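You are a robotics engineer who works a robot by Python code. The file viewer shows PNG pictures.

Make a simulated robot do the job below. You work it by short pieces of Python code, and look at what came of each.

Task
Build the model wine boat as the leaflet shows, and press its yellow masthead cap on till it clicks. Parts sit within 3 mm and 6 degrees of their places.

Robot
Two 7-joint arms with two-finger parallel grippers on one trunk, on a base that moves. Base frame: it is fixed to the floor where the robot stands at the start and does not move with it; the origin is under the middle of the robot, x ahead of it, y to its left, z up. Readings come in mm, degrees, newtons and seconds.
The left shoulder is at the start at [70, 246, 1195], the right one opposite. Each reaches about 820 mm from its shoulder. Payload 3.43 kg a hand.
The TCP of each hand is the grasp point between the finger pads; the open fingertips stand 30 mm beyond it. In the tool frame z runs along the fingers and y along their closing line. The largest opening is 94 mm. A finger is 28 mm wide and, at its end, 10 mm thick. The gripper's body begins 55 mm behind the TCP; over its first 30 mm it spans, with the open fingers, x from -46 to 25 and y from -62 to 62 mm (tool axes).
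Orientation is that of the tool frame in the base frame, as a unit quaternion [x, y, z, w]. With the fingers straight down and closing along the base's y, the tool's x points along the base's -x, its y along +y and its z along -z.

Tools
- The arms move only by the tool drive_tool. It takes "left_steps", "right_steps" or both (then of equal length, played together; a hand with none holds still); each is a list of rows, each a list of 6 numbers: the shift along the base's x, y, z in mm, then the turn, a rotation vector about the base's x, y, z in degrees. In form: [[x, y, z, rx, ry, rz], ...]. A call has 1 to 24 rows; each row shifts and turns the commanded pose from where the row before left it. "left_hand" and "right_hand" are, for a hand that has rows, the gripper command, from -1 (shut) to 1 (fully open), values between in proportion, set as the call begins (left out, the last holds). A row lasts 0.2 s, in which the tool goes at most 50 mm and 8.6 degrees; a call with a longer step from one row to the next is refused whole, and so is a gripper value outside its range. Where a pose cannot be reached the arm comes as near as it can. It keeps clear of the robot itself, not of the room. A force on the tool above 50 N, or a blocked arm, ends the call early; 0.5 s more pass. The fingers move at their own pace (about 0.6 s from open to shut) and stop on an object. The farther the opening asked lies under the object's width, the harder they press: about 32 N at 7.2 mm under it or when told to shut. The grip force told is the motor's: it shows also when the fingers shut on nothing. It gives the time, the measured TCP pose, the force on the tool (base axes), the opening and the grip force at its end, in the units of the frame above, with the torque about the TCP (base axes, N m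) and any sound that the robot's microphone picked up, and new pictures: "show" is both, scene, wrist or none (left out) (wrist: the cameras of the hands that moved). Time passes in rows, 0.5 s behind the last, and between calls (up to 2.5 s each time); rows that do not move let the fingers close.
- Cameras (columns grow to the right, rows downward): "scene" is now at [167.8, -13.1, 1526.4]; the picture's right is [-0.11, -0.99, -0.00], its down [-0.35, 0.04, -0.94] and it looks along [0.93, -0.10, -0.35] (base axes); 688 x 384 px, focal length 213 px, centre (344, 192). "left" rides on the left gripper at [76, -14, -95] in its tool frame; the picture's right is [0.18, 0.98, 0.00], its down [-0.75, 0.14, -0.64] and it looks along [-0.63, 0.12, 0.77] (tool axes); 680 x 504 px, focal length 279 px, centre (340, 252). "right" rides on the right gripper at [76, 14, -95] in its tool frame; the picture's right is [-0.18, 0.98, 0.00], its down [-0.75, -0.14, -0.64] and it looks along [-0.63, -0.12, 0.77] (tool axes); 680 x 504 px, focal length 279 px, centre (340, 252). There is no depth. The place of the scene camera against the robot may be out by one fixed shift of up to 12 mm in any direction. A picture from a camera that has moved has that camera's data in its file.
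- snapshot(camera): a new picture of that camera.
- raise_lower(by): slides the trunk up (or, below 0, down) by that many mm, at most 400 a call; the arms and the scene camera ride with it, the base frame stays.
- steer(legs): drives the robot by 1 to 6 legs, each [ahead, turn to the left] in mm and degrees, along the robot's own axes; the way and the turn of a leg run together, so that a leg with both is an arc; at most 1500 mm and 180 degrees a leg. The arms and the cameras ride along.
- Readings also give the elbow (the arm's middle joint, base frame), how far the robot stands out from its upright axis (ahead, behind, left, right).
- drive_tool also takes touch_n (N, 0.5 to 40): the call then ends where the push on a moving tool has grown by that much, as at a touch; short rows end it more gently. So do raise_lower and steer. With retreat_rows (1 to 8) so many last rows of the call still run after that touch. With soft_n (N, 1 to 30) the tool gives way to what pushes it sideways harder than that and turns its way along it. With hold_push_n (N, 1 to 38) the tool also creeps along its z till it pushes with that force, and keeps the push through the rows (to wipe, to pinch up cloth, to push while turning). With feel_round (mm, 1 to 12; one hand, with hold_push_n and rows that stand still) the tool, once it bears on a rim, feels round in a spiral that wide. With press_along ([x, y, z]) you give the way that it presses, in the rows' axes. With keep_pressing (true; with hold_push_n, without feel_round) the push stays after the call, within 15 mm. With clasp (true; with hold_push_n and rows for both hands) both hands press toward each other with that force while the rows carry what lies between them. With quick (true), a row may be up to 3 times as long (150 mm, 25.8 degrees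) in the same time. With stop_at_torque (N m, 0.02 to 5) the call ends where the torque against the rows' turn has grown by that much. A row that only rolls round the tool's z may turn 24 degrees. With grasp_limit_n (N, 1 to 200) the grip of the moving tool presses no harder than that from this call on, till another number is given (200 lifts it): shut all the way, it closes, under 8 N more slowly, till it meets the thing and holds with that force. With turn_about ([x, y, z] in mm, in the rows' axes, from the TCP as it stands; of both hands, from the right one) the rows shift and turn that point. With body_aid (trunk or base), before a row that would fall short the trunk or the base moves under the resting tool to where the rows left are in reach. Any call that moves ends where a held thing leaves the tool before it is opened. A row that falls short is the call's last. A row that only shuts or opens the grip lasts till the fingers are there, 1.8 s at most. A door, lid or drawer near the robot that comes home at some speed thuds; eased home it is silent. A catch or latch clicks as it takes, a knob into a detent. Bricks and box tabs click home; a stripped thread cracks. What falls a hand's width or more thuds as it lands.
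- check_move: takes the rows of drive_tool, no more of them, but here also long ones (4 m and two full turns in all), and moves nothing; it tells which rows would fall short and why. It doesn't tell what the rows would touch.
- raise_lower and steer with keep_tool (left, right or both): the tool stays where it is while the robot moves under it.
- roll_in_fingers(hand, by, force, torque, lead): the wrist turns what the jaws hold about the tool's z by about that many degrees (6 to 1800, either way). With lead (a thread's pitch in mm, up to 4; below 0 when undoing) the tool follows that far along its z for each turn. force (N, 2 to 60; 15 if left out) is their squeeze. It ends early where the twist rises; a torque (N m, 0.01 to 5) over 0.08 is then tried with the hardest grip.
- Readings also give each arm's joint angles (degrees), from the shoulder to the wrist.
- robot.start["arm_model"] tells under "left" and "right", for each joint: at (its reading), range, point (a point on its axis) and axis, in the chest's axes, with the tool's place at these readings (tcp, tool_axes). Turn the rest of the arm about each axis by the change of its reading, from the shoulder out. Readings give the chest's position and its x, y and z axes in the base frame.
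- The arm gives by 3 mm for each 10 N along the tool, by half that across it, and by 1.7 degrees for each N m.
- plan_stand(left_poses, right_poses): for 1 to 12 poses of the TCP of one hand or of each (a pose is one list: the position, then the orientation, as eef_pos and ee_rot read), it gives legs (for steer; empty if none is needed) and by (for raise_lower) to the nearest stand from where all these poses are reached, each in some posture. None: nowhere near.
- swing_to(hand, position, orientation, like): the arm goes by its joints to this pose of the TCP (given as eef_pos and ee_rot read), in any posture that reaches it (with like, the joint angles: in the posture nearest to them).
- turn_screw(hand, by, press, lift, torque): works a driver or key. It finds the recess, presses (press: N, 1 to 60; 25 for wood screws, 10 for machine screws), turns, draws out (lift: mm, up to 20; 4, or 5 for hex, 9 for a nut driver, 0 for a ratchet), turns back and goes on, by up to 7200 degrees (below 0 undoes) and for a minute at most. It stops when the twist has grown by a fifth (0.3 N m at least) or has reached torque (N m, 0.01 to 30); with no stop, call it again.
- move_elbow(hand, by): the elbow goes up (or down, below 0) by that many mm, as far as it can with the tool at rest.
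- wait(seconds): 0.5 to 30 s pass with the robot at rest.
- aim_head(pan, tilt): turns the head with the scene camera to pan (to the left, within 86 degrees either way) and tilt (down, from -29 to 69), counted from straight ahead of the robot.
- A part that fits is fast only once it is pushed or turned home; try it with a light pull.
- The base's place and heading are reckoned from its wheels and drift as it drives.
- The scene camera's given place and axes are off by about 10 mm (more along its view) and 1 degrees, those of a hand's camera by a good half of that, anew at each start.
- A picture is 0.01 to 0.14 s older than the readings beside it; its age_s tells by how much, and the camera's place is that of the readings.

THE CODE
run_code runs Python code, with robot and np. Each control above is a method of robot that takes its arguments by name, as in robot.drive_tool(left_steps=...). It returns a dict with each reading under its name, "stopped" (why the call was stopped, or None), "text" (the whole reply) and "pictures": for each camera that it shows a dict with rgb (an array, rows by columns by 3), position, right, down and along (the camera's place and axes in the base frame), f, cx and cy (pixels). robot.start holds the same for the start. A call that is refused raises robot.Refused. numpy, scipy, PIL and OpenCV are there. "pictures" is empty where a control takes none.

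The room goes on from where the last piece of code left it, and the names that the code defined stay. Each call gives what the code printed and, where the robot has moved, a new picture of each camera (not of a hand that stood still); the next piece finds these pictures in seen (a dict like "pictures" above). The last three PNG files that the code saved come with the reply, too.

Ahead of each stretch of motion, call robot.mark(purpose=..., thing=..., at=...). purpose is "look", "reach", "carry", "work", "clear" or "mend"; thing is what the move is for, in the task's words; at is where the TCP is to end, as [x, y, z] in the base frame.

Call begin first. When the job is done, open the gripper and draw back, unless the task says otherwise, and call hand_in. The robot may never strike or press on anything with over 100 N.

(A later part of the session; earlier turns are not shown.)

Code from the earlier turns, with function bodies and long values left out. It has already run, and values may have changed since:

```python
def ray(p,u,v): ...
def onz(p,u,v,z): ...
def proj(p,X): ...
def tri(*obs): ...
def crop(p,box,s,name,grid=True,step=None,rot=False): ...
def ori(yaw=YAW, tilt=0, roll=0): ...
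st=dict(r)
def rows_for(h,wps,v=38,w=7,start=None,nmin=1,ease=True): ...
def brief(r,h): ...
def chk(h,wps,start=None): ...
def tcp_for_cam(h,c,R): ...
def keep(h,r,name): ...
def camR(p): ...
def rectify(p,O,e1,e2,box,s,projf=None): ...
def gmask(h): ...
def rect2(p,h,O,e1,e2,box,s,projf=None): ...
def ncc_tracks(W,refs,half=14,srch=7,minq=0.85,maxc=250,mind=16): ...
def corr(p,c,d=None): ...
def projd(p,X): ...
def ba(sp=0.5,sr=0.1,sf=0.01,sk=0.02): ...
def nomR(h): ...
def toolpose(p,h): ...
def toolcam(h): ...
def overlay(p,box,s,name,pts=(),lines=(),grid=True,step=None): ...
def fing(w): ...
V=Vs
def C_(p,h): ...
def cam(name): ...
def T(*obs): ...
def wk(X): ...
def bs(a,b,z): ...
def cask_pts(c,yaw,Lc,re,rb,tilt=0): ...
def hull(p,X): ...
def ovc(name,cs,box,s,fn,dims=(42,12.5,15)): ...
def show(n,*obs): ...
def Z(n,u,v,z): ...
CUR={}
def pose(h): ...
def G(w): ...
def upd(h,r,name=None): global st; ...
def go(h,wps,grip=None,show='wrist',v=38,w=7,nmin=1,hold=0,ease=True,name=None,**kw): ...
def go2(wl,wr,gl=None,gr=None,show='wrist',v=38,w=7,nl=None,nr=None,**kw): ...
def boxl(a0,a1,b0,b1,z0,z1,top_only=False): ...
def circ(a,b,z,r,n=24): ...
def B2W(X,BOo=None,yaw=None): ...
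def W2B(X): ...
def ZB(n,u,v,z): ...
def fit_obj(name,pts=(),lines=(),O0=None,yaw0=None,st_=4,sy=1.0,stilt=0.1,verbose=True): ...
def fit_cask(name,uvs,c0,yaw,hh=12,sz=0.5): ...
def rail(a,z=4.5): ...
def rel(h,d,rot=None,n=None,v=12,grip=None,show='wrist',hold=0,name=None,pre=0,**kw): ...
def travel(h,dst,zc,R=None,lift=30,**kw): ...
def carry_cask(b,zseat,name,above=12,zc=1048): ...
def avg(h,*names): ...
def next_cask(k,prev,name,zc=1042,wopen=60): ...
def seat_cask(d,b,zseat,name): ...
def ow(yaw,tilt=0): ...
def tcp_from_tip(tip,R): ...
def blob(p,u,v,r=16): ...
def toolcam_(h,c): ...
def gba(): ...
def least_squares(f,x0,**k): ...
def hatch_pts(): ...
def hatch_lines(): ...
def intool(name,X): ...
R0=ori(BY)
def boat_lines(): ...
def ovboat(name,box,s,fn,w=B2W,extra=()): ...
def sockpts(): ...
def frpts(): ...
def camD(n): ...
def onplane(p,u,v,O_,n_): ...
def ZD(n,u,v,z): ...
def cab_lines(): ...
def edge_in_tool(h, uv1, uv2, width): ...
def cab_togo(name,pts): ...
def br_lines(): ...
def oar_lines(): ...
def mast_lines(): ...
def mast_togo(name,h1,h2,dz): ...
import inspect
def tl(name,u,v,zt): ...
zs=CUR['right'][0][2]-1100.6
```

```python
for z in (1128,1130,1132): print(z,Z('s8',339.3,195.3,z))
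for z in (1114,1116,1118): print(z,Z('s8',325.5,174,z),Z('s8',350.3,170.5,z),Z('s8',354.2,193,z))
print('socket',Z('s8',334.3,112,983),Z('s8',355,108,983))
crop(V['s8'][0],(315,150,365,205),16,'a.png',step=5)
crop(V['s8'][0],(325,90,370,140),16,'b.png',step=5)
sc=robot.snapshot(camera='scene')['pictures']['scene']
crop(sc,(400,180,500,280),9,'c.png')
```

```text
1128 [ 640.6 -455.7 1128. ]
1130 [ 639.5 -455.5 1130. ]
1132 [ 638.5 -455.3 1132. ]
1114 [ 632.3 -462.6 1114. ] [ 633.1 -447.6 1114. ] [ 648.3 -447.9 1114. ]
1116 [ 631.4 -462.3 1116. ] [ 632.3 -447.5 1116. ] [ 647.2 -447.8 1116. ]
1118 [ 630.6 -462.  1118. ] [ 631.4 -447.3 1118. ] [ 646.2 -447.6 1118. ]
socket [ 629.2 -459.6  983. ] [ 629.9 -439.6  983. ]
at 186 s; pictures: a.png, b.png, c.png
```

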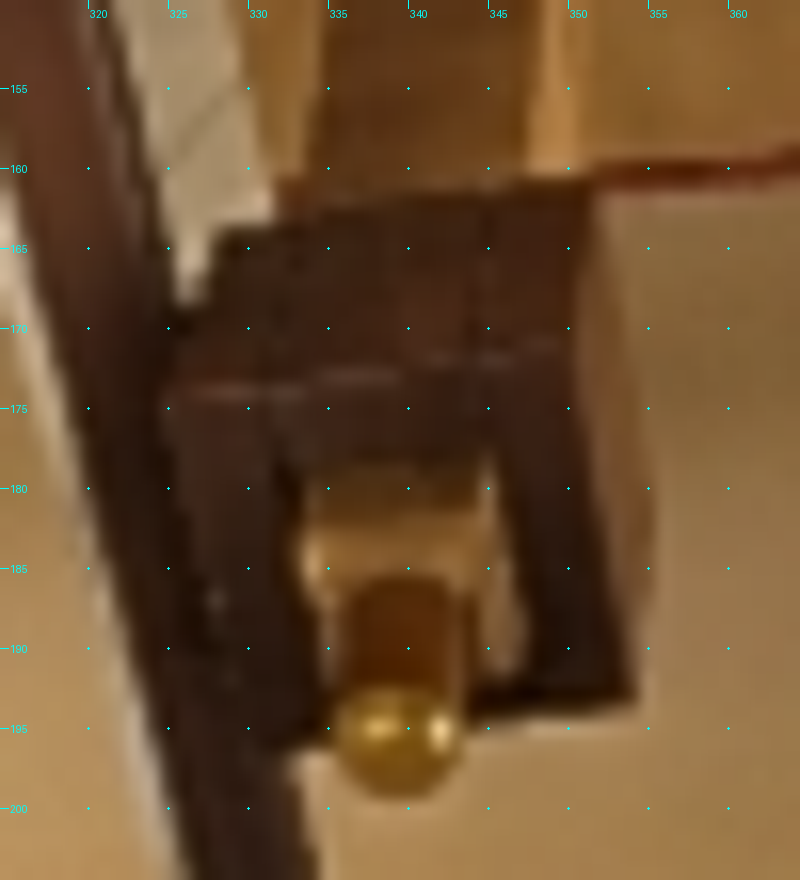

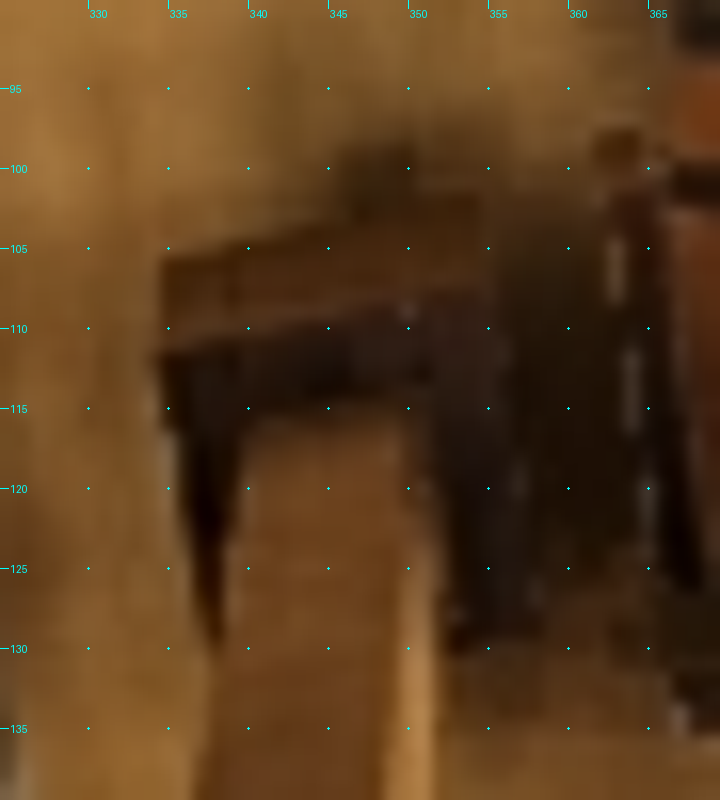

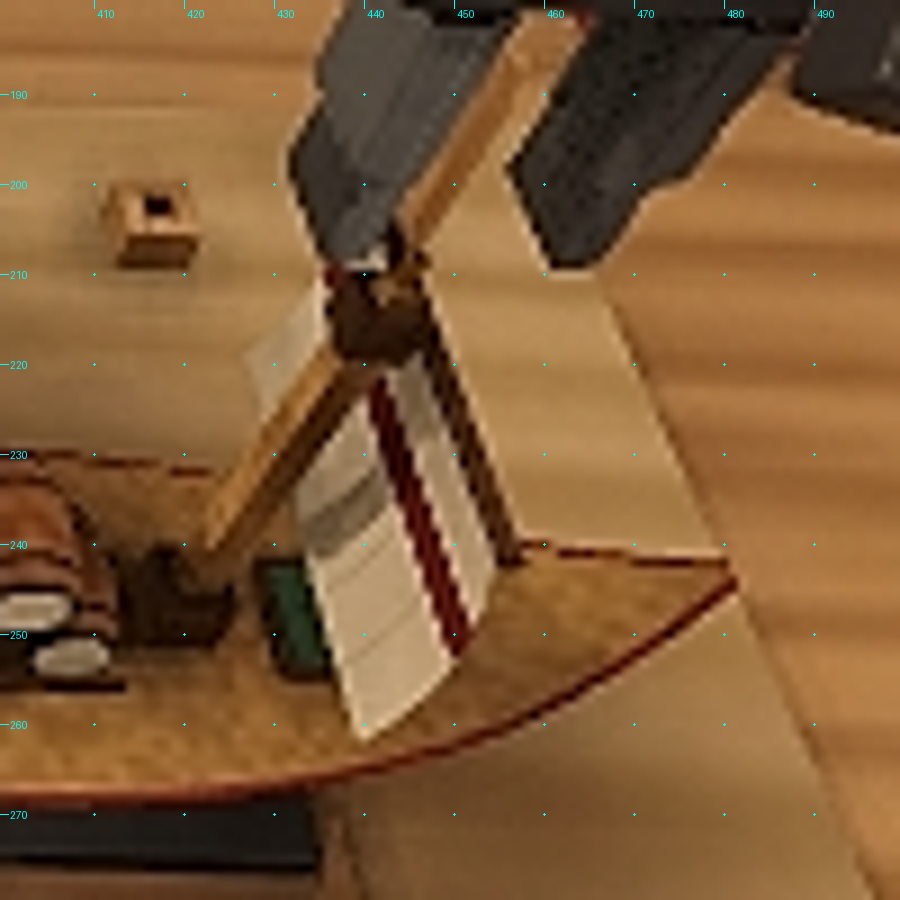

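```python
pl=robot.snapshot(camera='left')['pictures']['left']
CUR['left']=toolpose(pl,'left');d=dict(pl);d['w']=st['left_gripper_width'];d['tcp']=np.array(st['left_eef_pos']);V['y2']=(d,'left')
print(wk(CUR['left'][0]),wk(d['tcp']),d['w'])
crop(d,(305,130,365,190),15,'a.png',step=5)
crop(d,(0,0,680,504),1.5,'b.png',grid=False)
crop(V['k3a'][0],(200,75,260,135),15,'c.png',step=5)
```

```text
[ 799.3 -110.6  989.9] [ 799.  -112.7  989.3] 36.0
at 186 s; pictures: a.png, b.png, c.png
```

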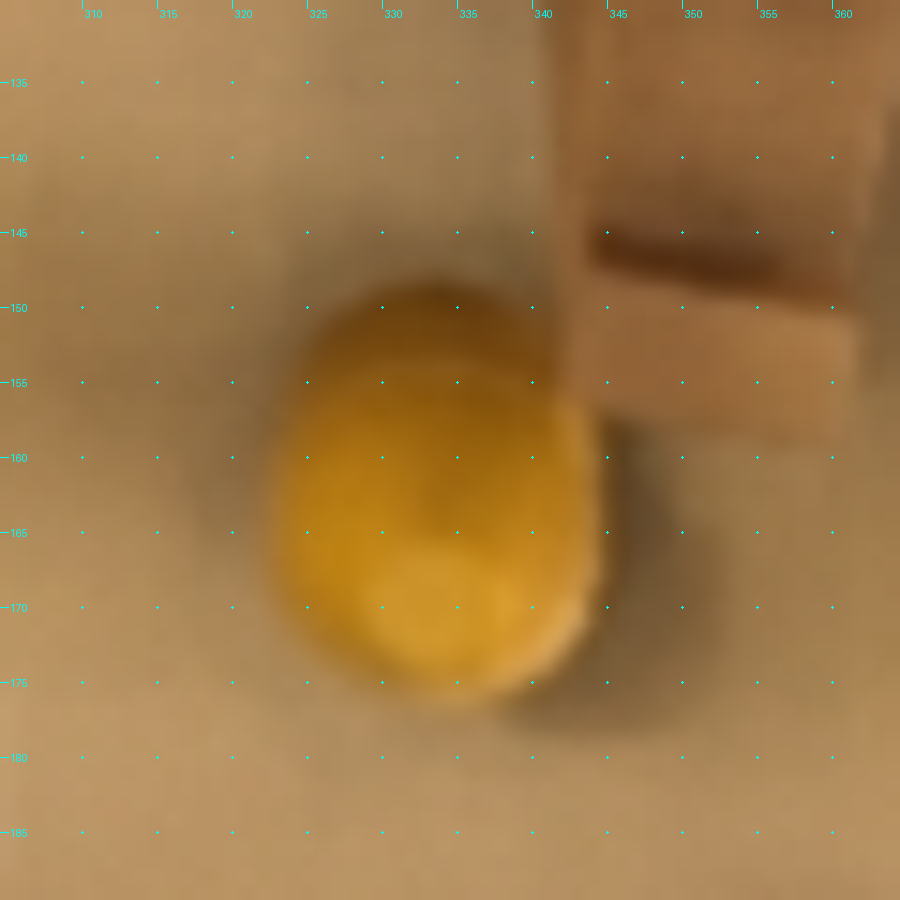

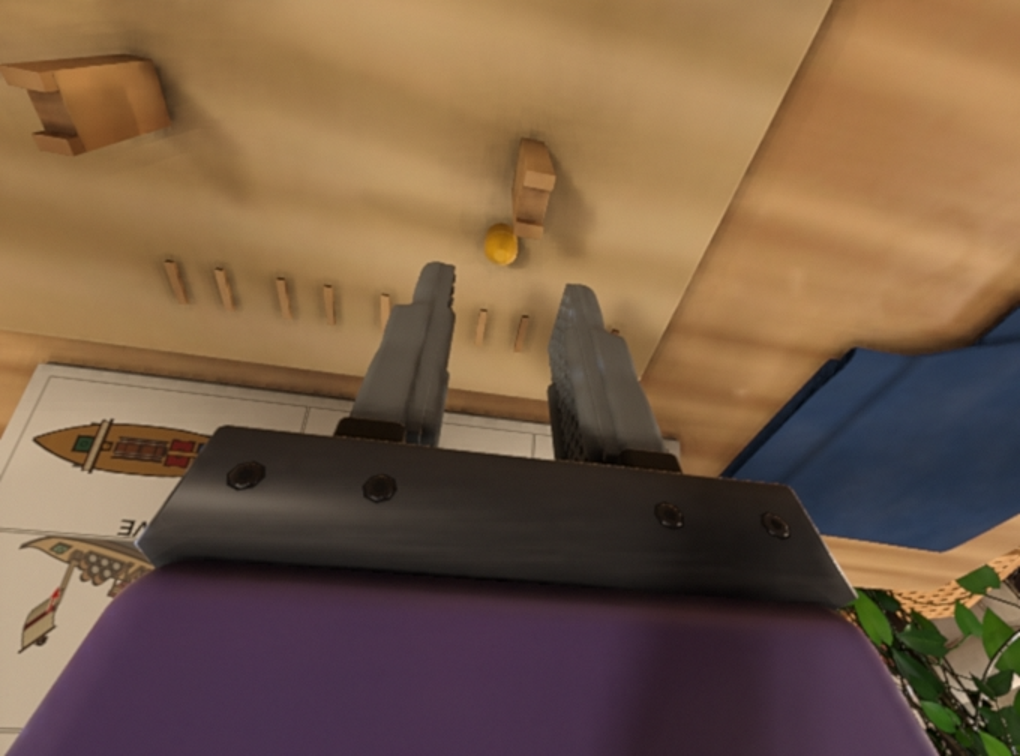

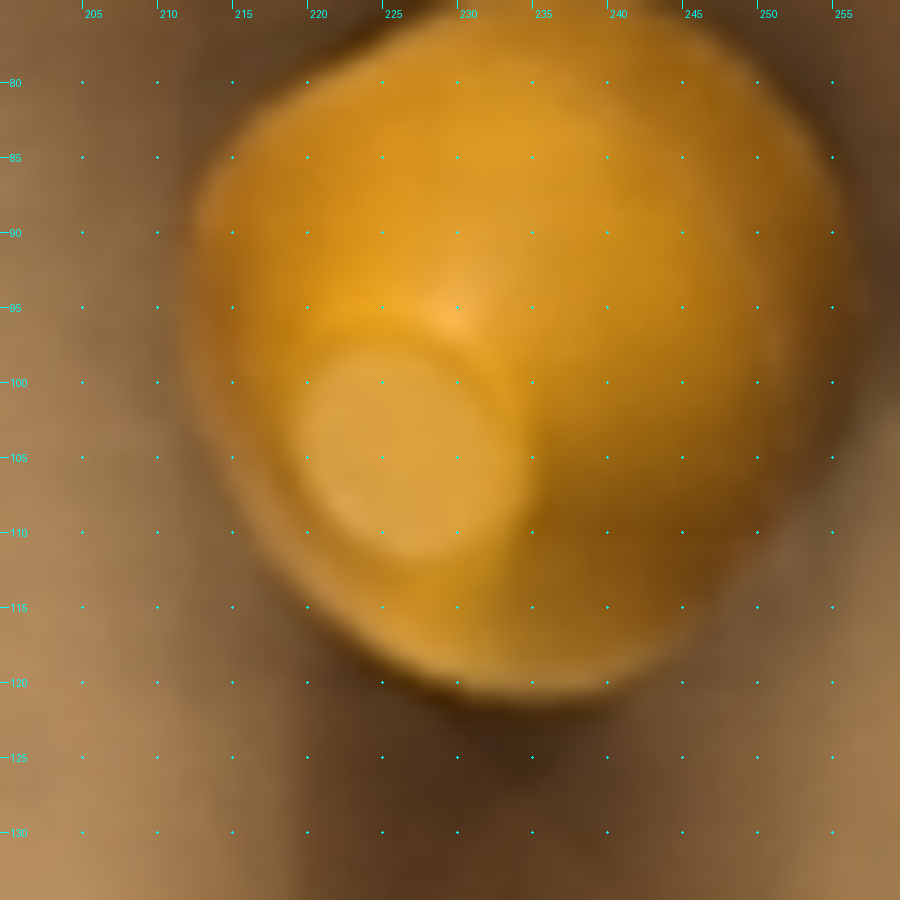

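```python
Xc=show('cap top',('y2',333.7,170),('k3a',226,104.3))
for z in (890,892,894): print('base near',z,Z('y2',333.3,148.3,z))
for z in (900,902,904): print('shoulder near',z,Z('y2',333,153.5,z),Z('y2',322.3,164.5,z),Z('y2',344.7,165,z))
def capl(c,zb,r=8,h1=9,h2=21,r2=3):
    th=np.linspace(0,2*np.pi,40)
    return [[bs(c[0]+rr*np.cos(t),c[1]+rr*np.sin(t),zb+hh) for t in th] for rr,hh in ((r,0),(r,h1),(r2,h2))]
c=wk(Xc)
for n,box,fn in (('y2',(305,130,365,190),'a.png'),('k3a',(200,62,270,132),'b.png')):
    p=cam(n);overlay(V[n][0],box,13,fn,lines=[[projd(p,X) for X in l] for l in capl(c,892,r=8,h1=10,h2=c[2]-892)],step=5)
print(wk(toolpose(V['k3a'][0],'left')[0]))
pp=cam('s8');print(projd(pp,Xc))
crop(V['s8'][0],(585,155,625,190),20,'c.png',step=5)
```

```text
cap top [ 800.6 -111.7  913.4] [0.1, 0.1]
base near 890 [ 795.1 -113.   890. ]
base near 892 [ 794.3 -113.1  892. ]
base near 894 [ 793.6 -113.3  894. ]
shoulder near 900 [ 795.  -113.2  900. ] [ 803.9 -119.4  900. ] [ 801.7 -103.8  900. ]
shoulder near 902 [ 794.2 -113.3  902. ] [ 803.1 -119.4  902. ] [ 800.8 -104.   902. ]
shoulder near 904 [ 793.4 -113.4  904. ] [ 802.2 -119.5  904. ] [ 800.  -104.2  904. ]
[ 850.2 -155.3  932.5]
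[613.1 176.4]
at 186 s; pictures: a.png, b.png, c.png
```

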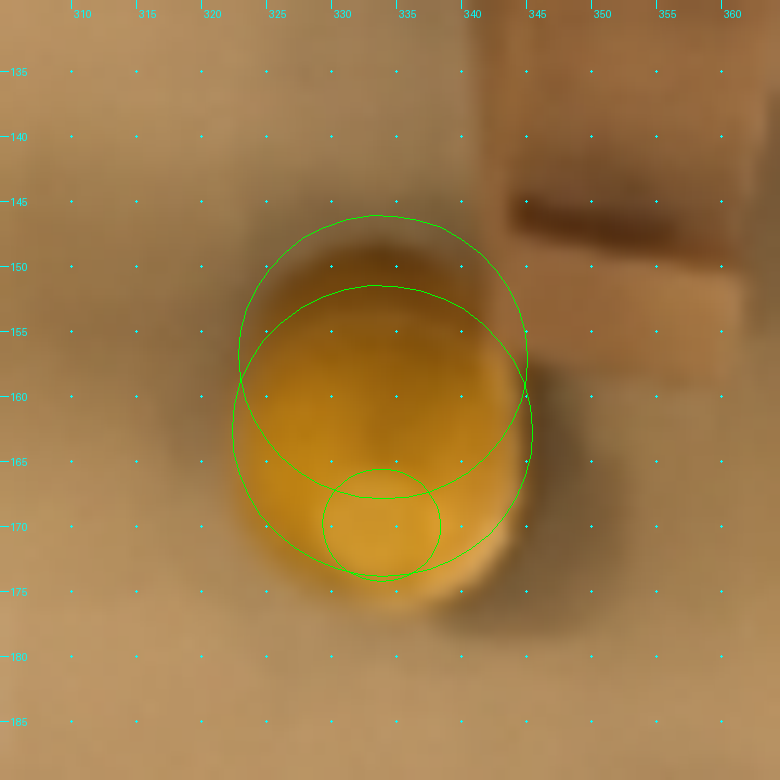

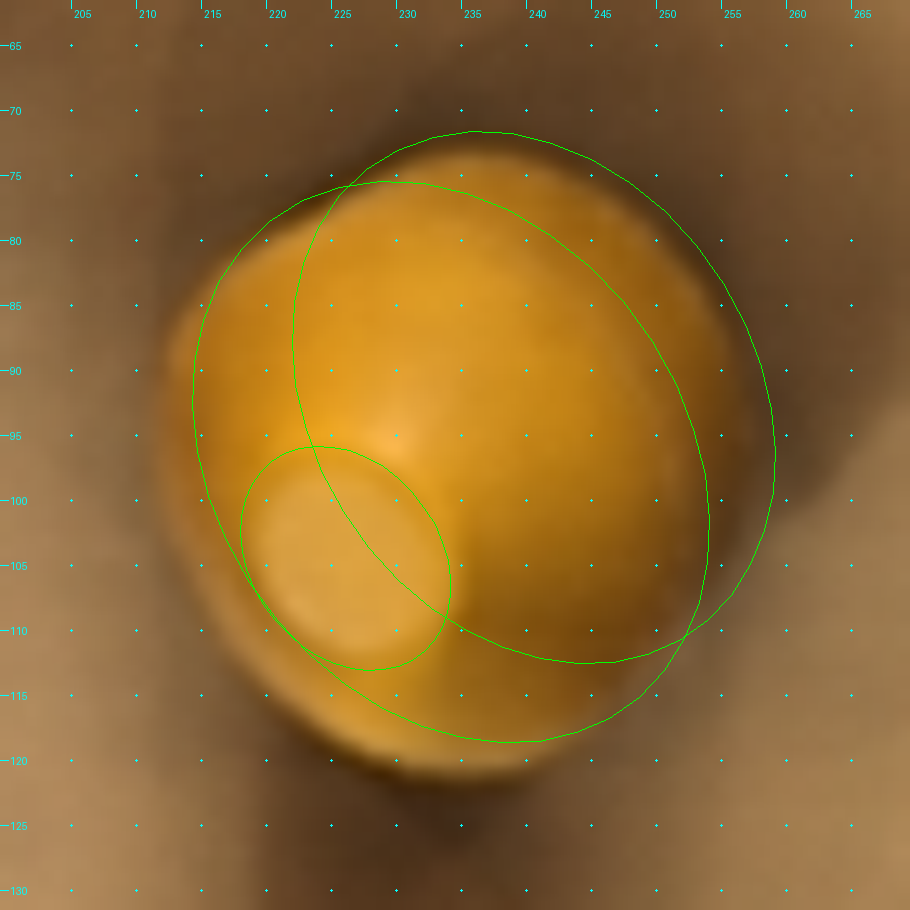

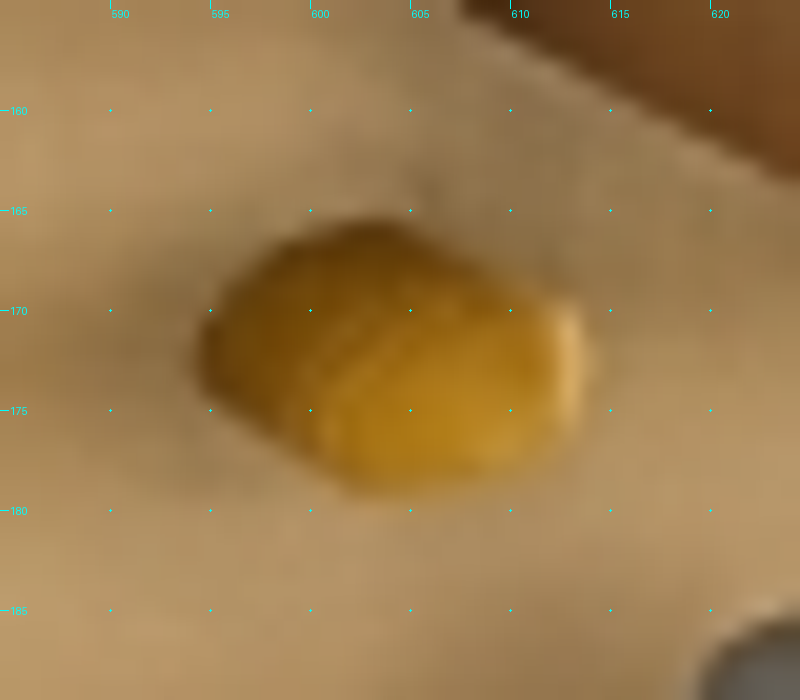

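```python
obs={'y2':dict(b=[(333.3,148.3),(326,151.7),(340,150.8)],s=[(333,153.5),(322.3,164.5),(344.7,165),(335,176.8),(327,174),(342,173.3)],t=(333.7,170)),
     'k3a':dict(b=[(236,73),(247,78),(255.3,89),(256.5,100)],s=[(211.7,93),(213.5,86),(220,115.3),(235,121.5),(245.5,116.5),(251.5,97)],t=(226.3,104.5))}
def f(x):
    a,b,zb,r,h1,h2=x[:6];res=[]
    for n,o in obs.items():
        p=cam(n);off=bs(*x[6:9]) if n=='k3a' else np.zeros(3);c=bs(a,b,0)+off
        for key,hh in (('b',0),('s',h1)):
            for uv in o[key]:
                X=onz(p,*uv,zb+hh+off[2]);res.append((np.linalg.norm((X-c)[:2])-r)/0.3)
        X=onz(p,*o['t'],zb+h2+off[2]);res+=list((X-c)[:2]/0.3)
    return np.r_[res,x[6:9]/1.0,(zb-892)/1.5]
s=least_squares(f,[801,-111,892,8,10,21,0,0,0]);print(np.round(s.x,2),np.round(s.fun,1))
CAPF=s.x
print(np.round(intool('y2',bs(s.x[0],s.x[1],s.x[2])),1))
print('stand far edge',Z('y2',342,156,944),Z('y2',361,159,944))
print(wk(CUR['left'][1].apply([0,0,1])),wk(CUR['left'][1].apply([0,1,0])))
```

```text
[ 801.5 -111.7  894.2    8.    10.3   17.5   -1.1   -0.2    0.6] [ 0.3 -0.5 -0.9  1.4 -0.5 -1.3  1.1 -0.7  0.4 -0.1  0.2  0.4  0.2  0.2 -0.9 -0.6 -0.6  1.7  0.6 -1.6  1.3 -0.1 -0.  -1.1 -0.2  0.6  1.4]
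[-1.9 -1.6 95.7]
stand far edge [ 778.6 -110.7  944. ] [ 778.5 -100.4  944. ]
[ 0.  0. -1.] [-0.  1.  0.]
at 186 s; pictures: none, as the robot has not moved
```

```python
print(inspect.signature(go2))
RL=ow(0)
tl_=bs(801.5,-111.8,929.5)
robot.mark(purpose='reach',thing='yellow masthead cap',at=tl_.tolist())
wl=[(bs(801.5,-111.8,960),RL),(tl_,RL)]
wr=[(bs(645,-480,1195),R0),(bs(660,-660,1200),R0)]
chk('right',wr)
r=go2(wl,wr,G(32),None,'wrist','y3','Rp')
crop(V['y3'][0],(280,140,400,240),8,'a.png')
```

```text
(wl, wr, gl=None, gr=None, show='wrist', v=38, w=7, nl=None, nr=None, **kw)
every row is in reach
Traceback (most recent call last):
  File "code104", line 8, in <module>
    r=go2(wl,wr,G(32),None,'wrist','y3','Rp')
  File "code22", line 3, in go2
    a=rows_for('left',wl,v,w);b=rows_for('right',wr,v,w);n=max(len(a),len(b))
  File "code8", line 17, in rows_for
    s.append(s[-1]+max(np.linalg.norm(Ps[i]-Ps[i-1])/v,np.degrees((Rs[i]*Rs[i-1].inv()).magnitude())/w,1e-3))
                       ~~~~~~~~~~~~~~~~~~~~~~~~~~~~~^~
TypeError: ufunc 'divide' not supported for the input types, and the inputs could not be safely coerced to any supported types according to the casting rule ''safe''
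at 186 s; pictures: scene
```

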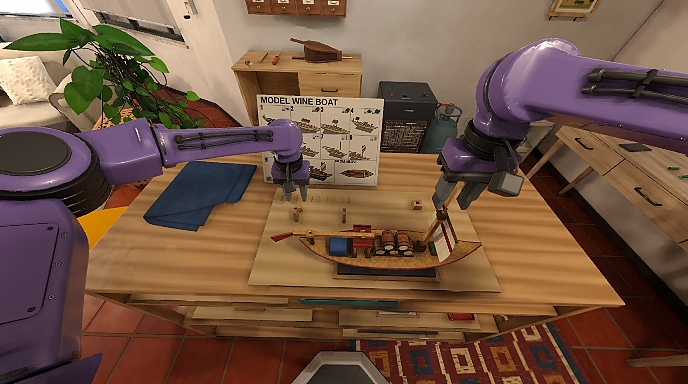

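```python
r=go2(wl,wr,gl=G(32),nl='y3',nr='Rp')
crop(V['y3'][0],(280,140,400,240),8,'a.png')
```

```text
y3 t=188.4 wk [ 801.4 -112.8  929.4] rep-cam [ 1.6  0.6 -0.2] zax [0.13, 0.12] yaw 6.8 F [-0.2 -0.5 -0.4] T [0.01, 0.01, 0.01] w 31.7 gf 0.1 stop None
Rp t=188.4 wk [ 659.2 -659.9 1200. ] rep-cam [-0.5 -0.   1.5] zax [0.18, 0.22] yaw 6.33 F [-0.2 -0.1  0.4] T [0.03, 0.0, 0.02] w 37.8 gf 0.1 stop None
at 188 s; pictures: scene, right, left, a.png
```

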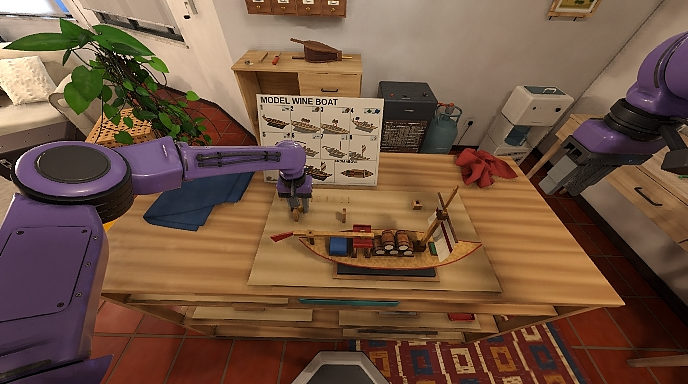

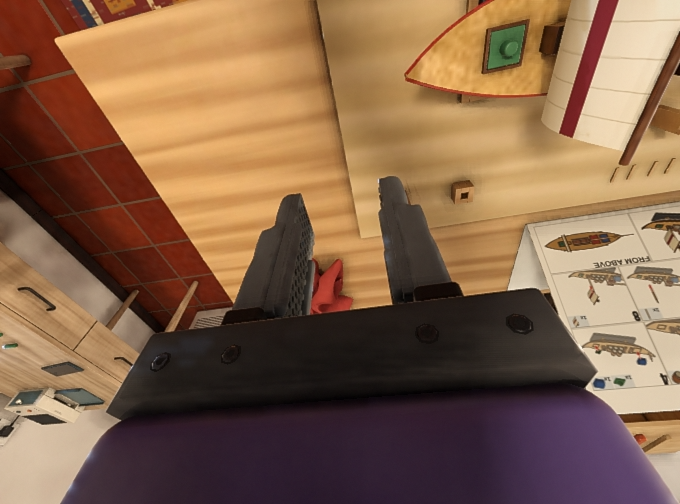

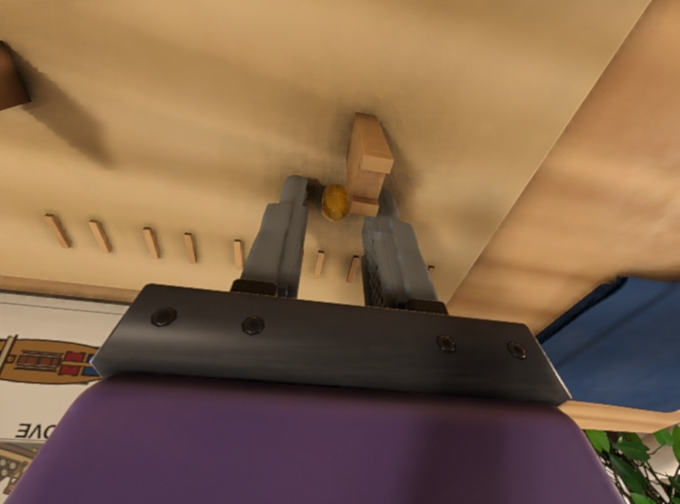

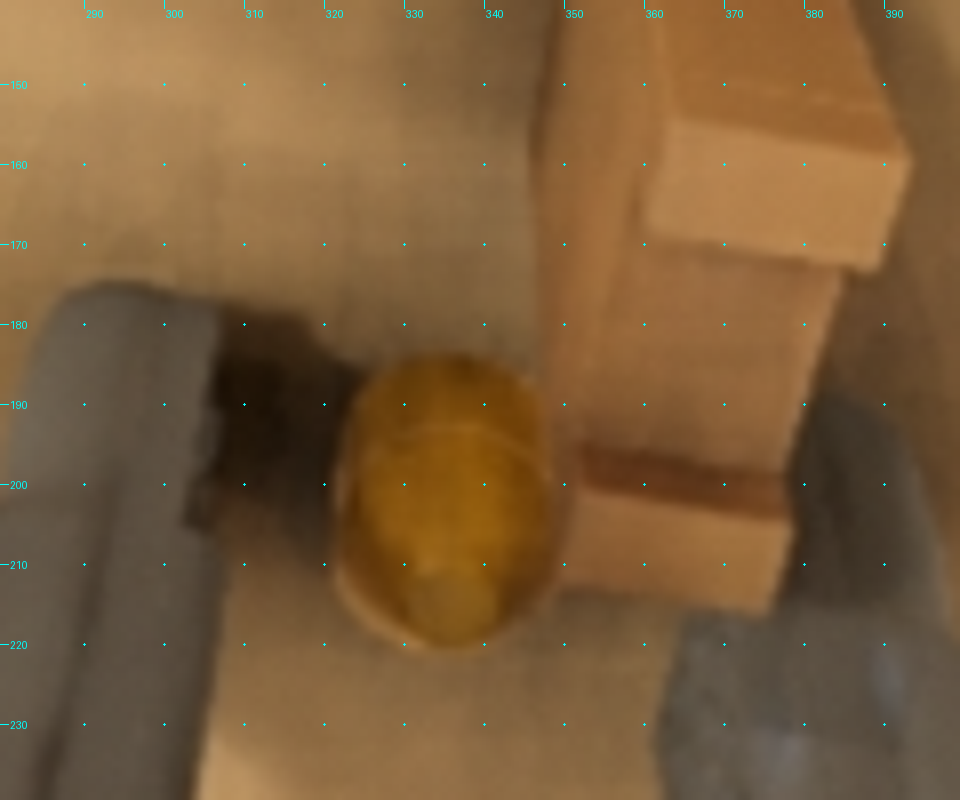

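```python
obs['y3']=dict(b=[(336,183.5),(327,186.5),(344.5,186.3)],s=[(336,192.7),(321.2,206),(323.5,214),(329,218.5),(342,219),(347.3,214)],t=(335.8,215))
def f(x):
    a,b,zb,r,h1,h2=x[:6];res=[]
    for n,o in obs.items():
        p=cam(n);off={'k3a':bs(*x[6:9]),'y2':bs(*x[9:12]),'y3':np.zeros(3)}[n];c=bs(a,b,0)+off
        for key,hh in (('b',0),('s',h1)):
            for uv in o[key]:
                X=onz(p,*uv,zb+hh+off[2]);res.append((np.linalg.norm((X-c)[:2])-r)/0.3)
        X=onz(p,*o['t'],zb+h2+off[2]);res+=list((X-c)[:2]/0.3)
    return np.r_[res,x[6:12]/1.0,(zb-892)/2]
s=least_squares(f,[801,-111,892,8,10,21,0,0,0,0,0,0]);print(np.round(s.x,2),np.round(s.fun,1))
print(np.round(intool('y3',bs(s.x[0],s.x[1],s.x[2])),1))
show('stand corner',('y2',361.5,151),('y3',378.7,205))
show('stand corner2',('y2',360,159),('y3',376,216))
crop(V['y3'][0],(312,175,362,228),17,'a.png',step=5)
```

```text
[ 800.4 -113.   892.5    8.1   10.1   17.7   -0.5    0.7    0.7    1.5    1.4    0.6] [ 0.4 -0.6 -0.8  1.1 -0.7 -1.3  1.3 -0.6  0.5 -0.4  0.1  0.6  0.5  0.5 -0.7 -0.4 -0.5  2.   0.8 -1.5  1.3  0.1  0.1  0.3 -0.2 -0.3  0.5 -1.2 -0.3  0.4  0.6
 -2.   0.4 -0.2 -0.5  0.7  0.7  1.5  1.4  0.6  0.3]
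[ 1.1 -0.3 36.9]
stand corner [778.  -99.6 933.7] [0.1, 0.1]
stand corner2 [781.9 -99.8 935.6] [0.2, 0.2]
at 188 s; pictures: a.png
```

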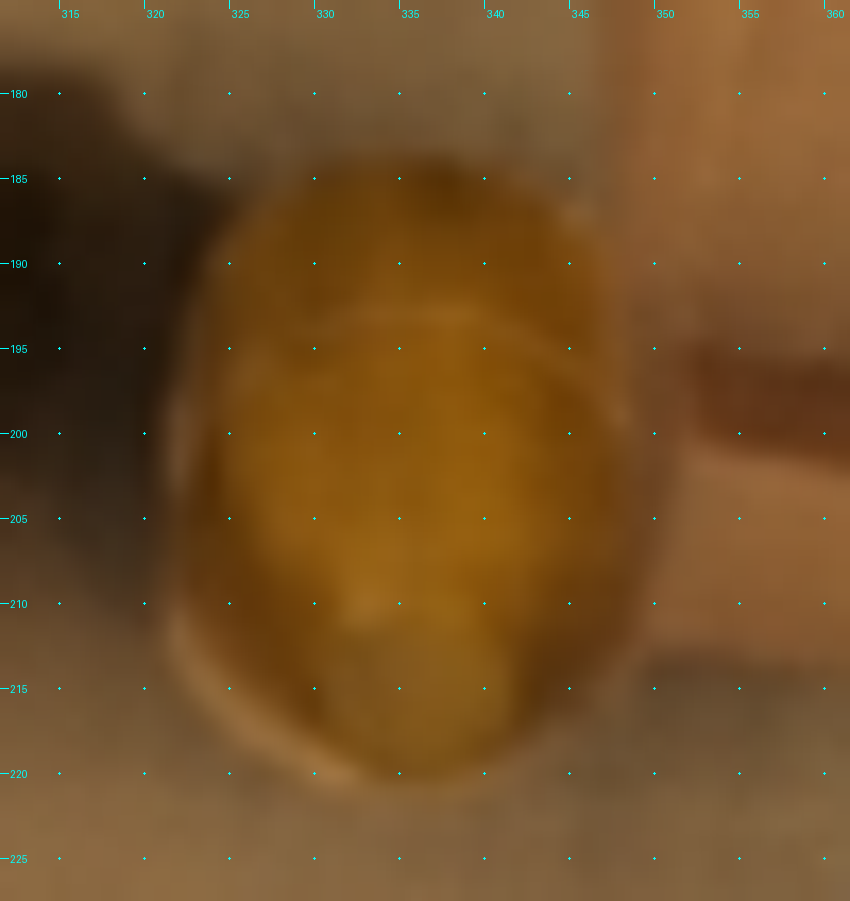

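```python
r=rel('left',[-0.3,-0.2,-3.6],v=1.8,touch_n=4,name='y4',grip=G(26))
if r['stopped'] is None:
    r=go('left',[],grip=-1,hold=1,grasp_limit_n=35,name='y5')
    crop(V['y5'][0],(305,170,370,235),14,'a.png',step=5)
```

```text
y4 t=189.4 wk [ 800.6 -112.2  927.5] rep-cam [ 0.5 -1.1 -1.7] zax [0.15, 0.09] yaw 6.83 F [ 0.4 -0.6 -0.2] T [0.02, 0.02, -0.01] w 26.1 gf 0.1 stop None
y5 t=190.3 wk [ 800.8 -111.8  928. ] rep-cam [ 0.6 -1.1 -1.8] zax [0.19, 0.01] yaw 6.82 F [-0.3 -0.3  0.3] T [-0.02, 0.0, 0.01] w 13.6 gf 32.7 stop None
at 190 s; pictures: scene, left, a.png
```

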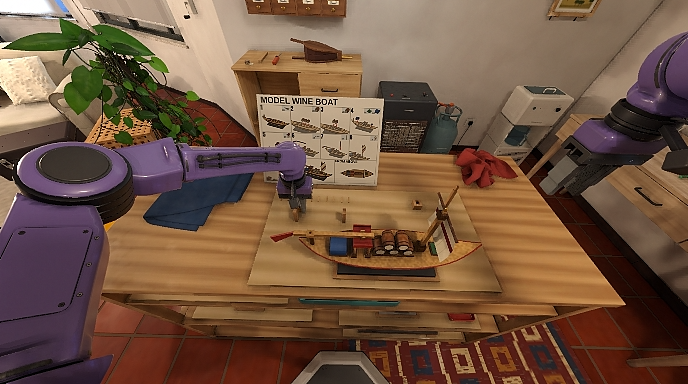

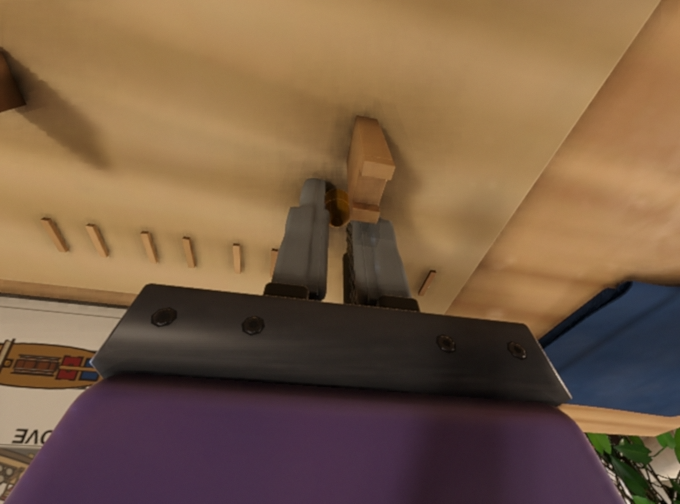

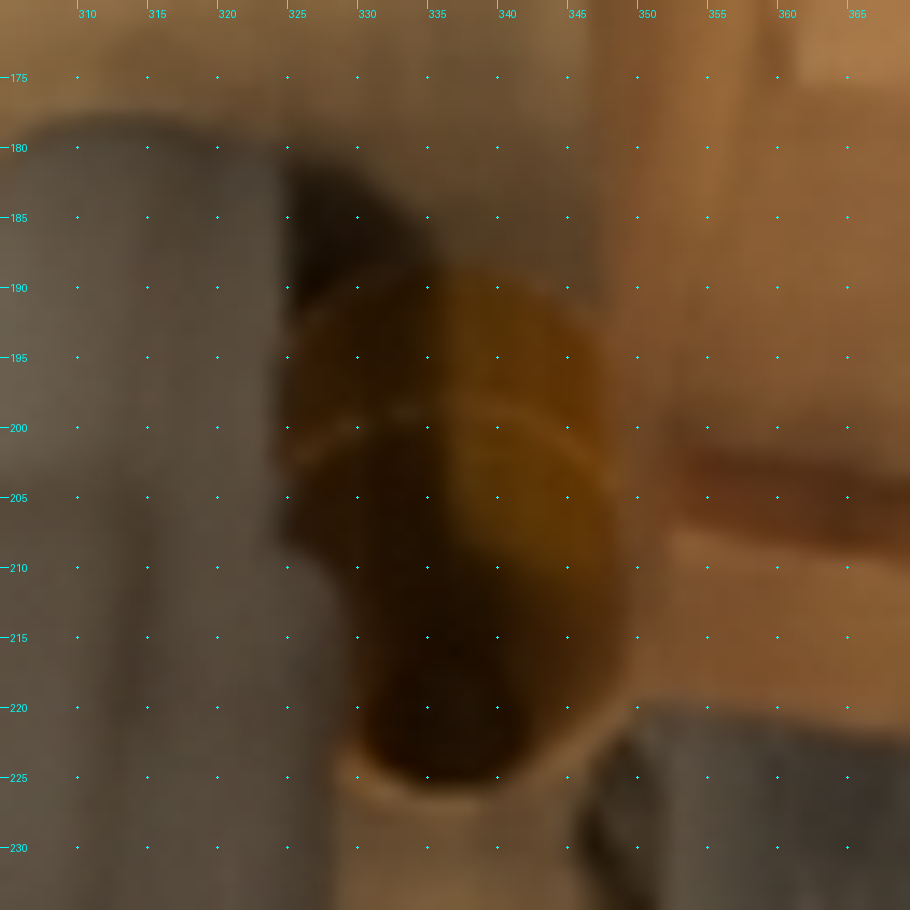

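```python
tgt=bs(640.2,-455.2,1176)
wps=[(bs(803,-112,975),RL),(bs(790,-150,1080),RL),(bs(700,-350,1190),RL),(bs(645,-447,1195),RL),(tgt,RL)]
chk('left',wps)
print(st['text'])
```

```text
left hand would fall short: row 15 (row 15: the arm would meet the robot's body; short by 18.0 mm and 0.0 degrees; no clear posture reaches the last pose from here; it does with the base 100.0 mm ahead and 0.0 to the left; it does with the tool turned by [-15.0, -2.0, 0.0] degrees about the base axes; with body_aid the robot looks for a place from which the rows are in reach)
time_s: 190.3
left_eef_pos: [809.1, -17.2, 926.2]
left_ee_rot: [-0.058, 0.998, 0.0, 0.002]
left_wrist_force: [-0.3, -0.3, 0.3]
left_mean force: [0.02, 0.1, 0.35]
left_wrist_torque: [-0.02, 0.0, 0.01]
left_gripper_width: 13.6
left_finger_force: 32.7
left_joint angles: [106.4, 23.9, 53.4, 81.4, -48.1, -76.5, 69.5]
left_elbow: [562.7, 142.1, 1252.4]
right_eef_pos: [732.9, -578.5, 1202.0]
right_ee_rot: [-0.056, 0.998, 0.001, 0.002]
right_wrist_force: [-0.2, 0.5, -0.4]
right_mean force: [0.33, -0.07, 0.24]
right_wrist_torque: [0.01, -0.01, -0.01]
right_gripper_width: 37.8
right_finger_force: 0.0
right_joint angles: [157.4, 76.3, 46.0, 103.3, -18.1, -138.0, 77.4]
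right_elbow: [450.5, -738.2, 1266.6]
left joints allow a turn about the tool's z of: [250.0, -150.0]
trunk travel left (down, up): [-773.0, 67.0]
robot x, y, heading: [265.8, -232.0, 6.9]
stands out: [621.0, 272.0, 443.0, 570.0]
chest position: [265.0, -216.7, 1194.1]
chest axes: [[0.993, 0.1184, -0.0001], [-0.1184, 0.9928, -0.0172], [-0.0019, 0.0171, 0.9999]]
head pan, tilt: [0.0, 48.0]
at 190 s; pictures: scene
```

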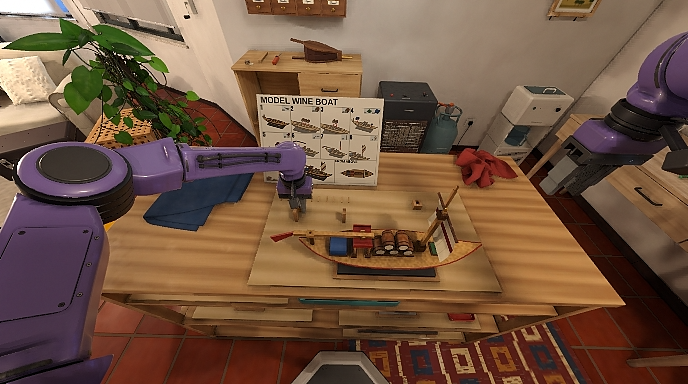

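```python
for yaw in (-120,-90,-60,-45,-30,-15,0,15,30,45,60,90):
    Ry=ow(yaw)
    w_=[(bs(803,-112,975),RL),(bs(790,-150,1080),ow(yaw*0.3)),(bs(700,-350,1190),ow(yaw*0.9)),(bs(645,-447,1195),Ry),(bs(640.2,-455.2,1176),Ry),(bs(640.2,-455.2,1148),Ry)]
    try:
        rows=rows_for('left',w_,v=45,w=8)
        print(yaw,len(rows),robot.check_move(left_steps=rows)['text'][:420])
    except Exception as e: print(yaw,e)
```

```text
-120 20 left hand would fall short: row 18, 19 (row 18: the arm would meet the robot's body; short by 6.0 mm and 1.0 degrees; the last pose is in reach with the trunk moved by 50.0 mm; with body_aid the robot looks for a place from which the rows are in reach)
-90 16 left hand would fall short: row 14, 15 (row 14: the arm would meet the robot's body; short by 12.0 mm and 1.0 degrees; the last pose is in reach with the trunk moved by 50.0 mm; with body_aid the robot looks for a place from which the rows are in reach)
-60 14 left hand would fall short: row 12 (row 12: the arm would meet the robot's body; short by 19.0 mm and 1.0 degrees; no clear posture reaches the last pose from here; it does with the tool turned by [-9.0, 12.0, 0.0] degrees about the base axes; with body_aid the robot looks for a place from which the rows are in reach)
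-45 14 left hand would fall short: row 12 (row 12: the arm would meet the robot's body; short by 20.0 mm and 1.0 degrees; no clear posture reaches the last pose from here; it does with the base 100.0 mm ahead and 0.0 to the left; it does with the tool turned by [-12.0, 9.0, 0.0] degrees about the base axes; with body_aid the robot looks for a place from which the rows are in reach)
-30 14 left hand would fall short: row 12, 13 (row 12: the arm would meet the robot's body; short by 9.0 mm and 0.0 degrees; the last pose is in reach with the trunk moved by 50.0 mm; with body_aid the robot looks for a place from which the rows are in reach)
-15 14 left hand would fall short: row 12, 13 (row 12: the arm would meet the robot's body; short by 11.0 mm and 0.0 degrees; the last pose is in reach with the trunk moved by 50.0 mm; with body_aid the robot looks for a place from which the rows are in reach)
0 14 left hand would fall short: row 12, 13 (row 12: the arm would meet the robot's body; short by 11.0 mm and 0.0 degrees; no clear posture reaches the last pose from here; it does with the base 100.0 mm ahead and 0.0 to the left; it does with the tool turned by [-15.0, -2.0, 0.0] degrees about the base axes; with body_aid the robot looks for a place from which the rows are in reach)
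15 14 left hand would fall short: row 12 (row 12: the arm would meet the robot's body; short by 11.0 mm and 0.0 degrees; no clear posture reaches the last pose from here; it does with the base 100.0 mm ahead and 0.0 to the left; it does with the tool turned by [-14.0, -6.0, 0.0] degrees about the base axes; with body_aid the robot looks for a place from which the rows are in reach)
30 14 left hand would fall short: row 12 (row 12: the arm would meet the robot's body; short by 11.0 mm and 0.0 degrees; no clear posture reaches the last pose from here; it does with the base 100.0 mm ahead and 0.0 to the left; it does with the tool turned by [-12.0, -9.0, 0.0] degrees about the base axes; with body_aid the robot looks for a place from which the rows are in reach)
45 14 left hand would fall short: row 12 (row 12: the arm would meet the robot's body; short by 11.0 mm and 0.0 degrees; no clear posture reaches the last pose from here; it does with the base 100.0 mm ahead and 0.0 to the left; it does with the tool turned by [-9.0, -12.0, 0.0] degrees about the base axes; with body_aid the robot looks for a place from which the rows are in reach)
60 14 left hand would fall short: row 12, 13 (row 12: the arm would meet the robot's body; short by 11.0 mm and 1.0 degrees; no clear posture reaches the last pose from here; it does with the base 100.0 mm ahead and 0.0 to the left; it does with the tool turned by [-6.0, -14.0, 0.0] degrees about the base axes; with body_aid the robot looks for a place from which the rows are in reach)
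90 16 left hand would fall short: row 13, 14, 15 (row 13: the arm would meet the robot's body; short by 36.0 mm and 3.0 degrees; no clear posture reaches the last pose from here; it does with the base 100.0 mm ahead and 0.0 to the left; it does with the tool turned by [2.0, -15.0, 0.0] degrees about the base axes; with body_aid the robot looks for a place from which the rows are in reach)
at 190 s; pictures: scene
```

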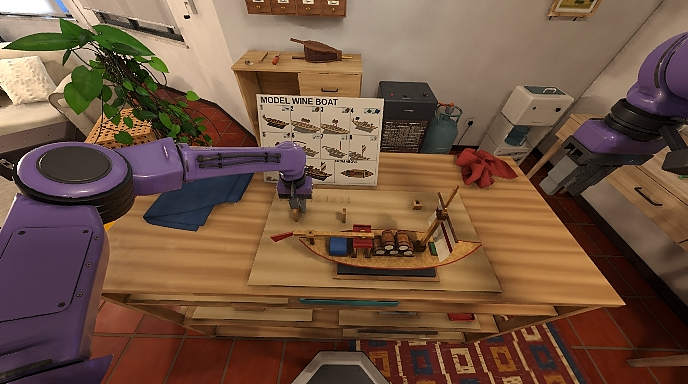

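```python
w_=[(bs(803,-112,975),RL),(bs(790,-150,1080),RL),(bs(700,-350,1190),RL),(bs(645,-447,1192),RL),(bs(640.2,-455.2,1176),RL)]
a=rows_for('left',w_)
for dd in ((0,-100,0),(-60,-120,0),(0,-150,-40)):
    b=[list(map(float,np.r_[bs(*dd)/5,0,0,0]))]*5+[[0.]*6]*(len(a)-5)
    print(dd,robot.check_move(left_steps=a,right_steps=b)['text'][:500])
for z in (1150,1160,1170,1176,1185):
    w2=[(bs(803,-112,975),RL),(bs(790,-150,1080),RL),(bs(700,-350,z),RL),(bs(640.2,-455.2,z),RL)]
    print(z,robot.check_move(left_steps=rows_for('left',w2))['text'][:300])
```

```text
(0, -100, 0) left hand would fall short: row 15 (row 15: the arm would meet the robot's body; short by 19.0 mm and 0.0 degrees; no clear posture reaches the last pose from here; it does with the base 100.0 mm ahead and 0.0 to the left; it does with the tool turned by [-15.0, -2.0, 0.0] degrees about the base axes; with body_aid the robot looks for a place from which the rows are in reach)
(-60, -120, 0) left hand would fall short: row 15 (row 15: the arm would meet the robot's body; short by 19.0 mm and 0.0 degrees; no clear posture reaches the last pose from here; it does with the base 100.0 mm ahead and 0.0 to the left; it does with the tool turned by [-15.0, -2.0, 0.0] degrees about the base axes; with body_aid the robot looks for a place from which the rows are in reach)
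right hand would fall short: row 4, 5 (row 4: joint 1, 6 at its end (1 is at the shoulder); short by 23.0 mm and 0.0 degr
(0, -150, -40) left hand would fall short: row 15 (row 15: the arm would meet the robot's body; short by 19.0 mm and 0.0 degrees; no clear posture reaches the last pose from here; it does with the base 100.0 mm ahead and 0.0 to the left; it does with the tool turned by [-15.0, -2.0, 0.0] degrees about the base axes; with body_aid the robot looks for a place from which the rows are in reach)
1150 left hand would fall short: row 15 (row 15: the arm would meet the robot's body; short by 9.0 mm and 0.0 degrees; no clear posture reaches the last pose from here; it does with the base 100.0 mm ahead and 0.0 to the left; it does with the tool turned by [-15.0, -2.0, 0.0] degrees about the base axes
1160 left hand would fall short: row 15 (row 15: the arm would meet the robot's body; short by 9.0 mm and 0.0 degrees; no clear posture reaches the last pose from here; it does with the base 100.0 mm ahead and 0.0 to the left; it does with the tool turned by [-15.0, -2.0, 0.0] degrees about the base axes
1170 left hand would fall short: row 15 (row 15: the arm would meet the robot's body; short by 19.0 mm and 0.0 degrees; no clear posture reaches the last pose from here; it does with the base 100.0 mm ahead and 0.0 to the left; it does with the tool turned by [-15.0, -2.0, 0.0] degrees about the base axe
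1176 left hand would fall short: row 15 (row 15: the arm would meet the robot's body; short by 19.0 mm and 0.0 degrees; no clear posture reaches the last pose from here; it does with the base 100.0 mm ahead and 0.0 to the left; it does with the tool turned by [-15.0, -2.0, 0.0] degrees about the base axe
1185 left hand would fall short: row 15 (row 15: the arm would meet the robot's body; short by 19.0 mm and 0.0 degrees; no clear posture reaches the last pose from here; it does with the base 100.0 mm ahead and 0.0 to the left; it does with the tool turned by [-15.0, -2.0, 0.0] degrees about the base axe
at 190 s; pictures: scene
```

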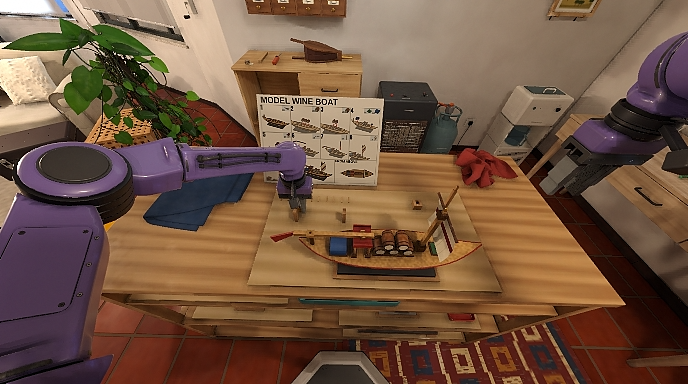

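```python
for b in (-455,-465,-475,-490):
    out=[]
    for z in (1060,1080,1095,1110,1120,1130,1140):
        w2=[(bs(803,-112,975),RL),(bs(790,-150,z-60),RL),(bs(700,-350,z+10),RL),(bs(645,b+8,z+10),RL),(bs(640.2,b,z),RL)]
        t=robot.check_move(left_steps=rows_for('left',w2))['text']
        out.append((z,'ok' if t.startswith('every') else t[t.find('short by'):t.find('short by')+16]))
    print(b,out)
q=lambda P,R_:list(map(float,np.r_[P,R_.as_quat()]))
print(robot.plan_stand(left_poses=[q(bs(640.2,-455.2,1185),RL),q(bs(640.2,-455.2,1148),RL),q(bs(640.2,-465,1176),RL)])['text'])
```

```text
-455 [(1060, 'ok'), (1080, 'ok'), (1095, 'ok'), (1110, 'ok'), (1120, 'ok'), (1130, 'ok'), (1140, 'short by 8.0 mm ')]
-465 [(1060, 'ok'), (1080, 'short by 7.0 mm '), (1095, 'short by 8.0 mm '), (1110, 'short by 16.0 mm'), (1120, 'short by 11.0 mm'), (1130, 'short by 11.0 mm'), (1140, 'short by 12.0 mm')]
-475 [(1060, 'short by 16.0 mm'), (1080, 'short by 11.0 mm'), (1095, 'short by 12.0 mm'), (1110, 'short by 11.0 mm'), (1120, 'short by 22.0 mm'), (1130, 'short by 23.0 mm'), (1140, 'short by 21.0 mm')]
-490 [(1060, 'short by 22.0 mm'), (1080, 'short by 32.0 mm'), (1095, 'short by 32.0 mm'), (1110, 'short by 34.0 mm'), (1120, 'short by 34.0 mm'), (1130, 'short by 12.0 mm'), (1140, 'short by 10.0 mm')]
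legs: [[0.0, -90.0], [150.0, 0.0], [0.0, 90.0]]
by: 0.0
at 190 s; pictures: scene
```

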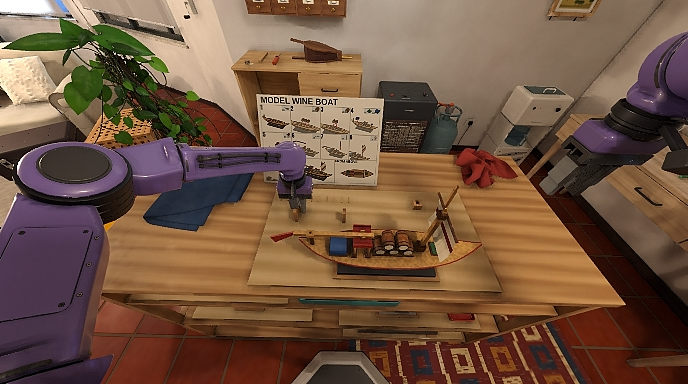

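```python
sc=robot.snapshot(camera='scene')['pictures']['scene']
crop(sc,(200,280,500,384),4,'a.png')
crop(sc,(60,260,340,384),4,'b.png')
crop(sc,(400,260,680,384),4,'c.png')
S=lambda u,v,z:wk(onz(sc,u,v,z))
print('table edge',S(344,300,885),S(150,293,885),S(600,305,885))
for z in (150,250,300,350): print(z,S(318,352,z),S(362,352,z),S(390,383,z),S(293,383,z))
print(wk(np.array([265.8,-232,0])))
print(robot.start['text'][:1800])
```

```text
table edge [ 542.6 -251.3  885. ] [556.9 247.  885. ] [ 533.8 -908.1  885. ]
150 [ 501.2 -134.5  150. ] [ 501.5 -353.9  150. ] [ 386.2 -477.5  150. ] [386.2 -28.7 150. ]
250 [ 492.3 -142.5  250. ] [ 492.6 -345.4  250. ] [ 386.1 -459.7  250. ] [386.  -44.8 250. ]
300 [ 487.9 -146.6  300. ] [ 488.2 -341.2  300. ] [ 386.  -450.7  300. ] [385.9 -52.8 300. ]
350 [ 483.4 -150.6  350. ] [ 483.7 -336.9  350. ] [ 385.9 -441.8  350. ] [385.9 -60.8 350. ]
[ 236.5 -261.8    0. ]
time_s: 0.0
left_eef_pos: [486.3, 62.2, 1181.4]
left_ee_rot: [0.0, 1.0, -0.001, 0.0]
left_wrist_force: [-0.1, 0.8, -0.1]
left_wrist_torque: [0.0, 0.02, -0.02]
left_gripper_width: 94.1
left_finger_force: 0.0
left_joint angles: [146.7, 13.0, 46.5, 89.1, -5.6, -91.6, 73.5]
left_elbow: [247.9, 290.5, 1421.1]
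right_eef_pos: [333.1, -262.4, 1186.0]
right_ee_rot: [0.0, 1.0, 0.0, 0.0]
right_wrist_force: [-0.2, 0.1, -0.5]
right_wrist_torque: [-0.01, -0.02, 0.01]
right_gripper_width: 93.8
right_finger_force: 0.1
right_joint angles: [169.6, 68.6, 42.1, 130.1, -12.5, -120.9, 93.9]
right_elbow: [115.7, -507.1, 1312.4]
trunk travel left (down, up): [-775.0, 65.0]
robot x, y, heading: [3.8, -0.0, -0.1]
stands out: [540.0, 272.0, 364.0, 584.0]
chest position: [-0.0, -0.2, 1194.1]
chest axes: [[1.0, 0.0, -0.0001], [0.0, 1.0, 0.0001], [0.0001, -0.0001, 1.0]]
head pan, tilt: [-6.3, 20.7]
at 190 s; pictures: a.png, b.png, c.png
```

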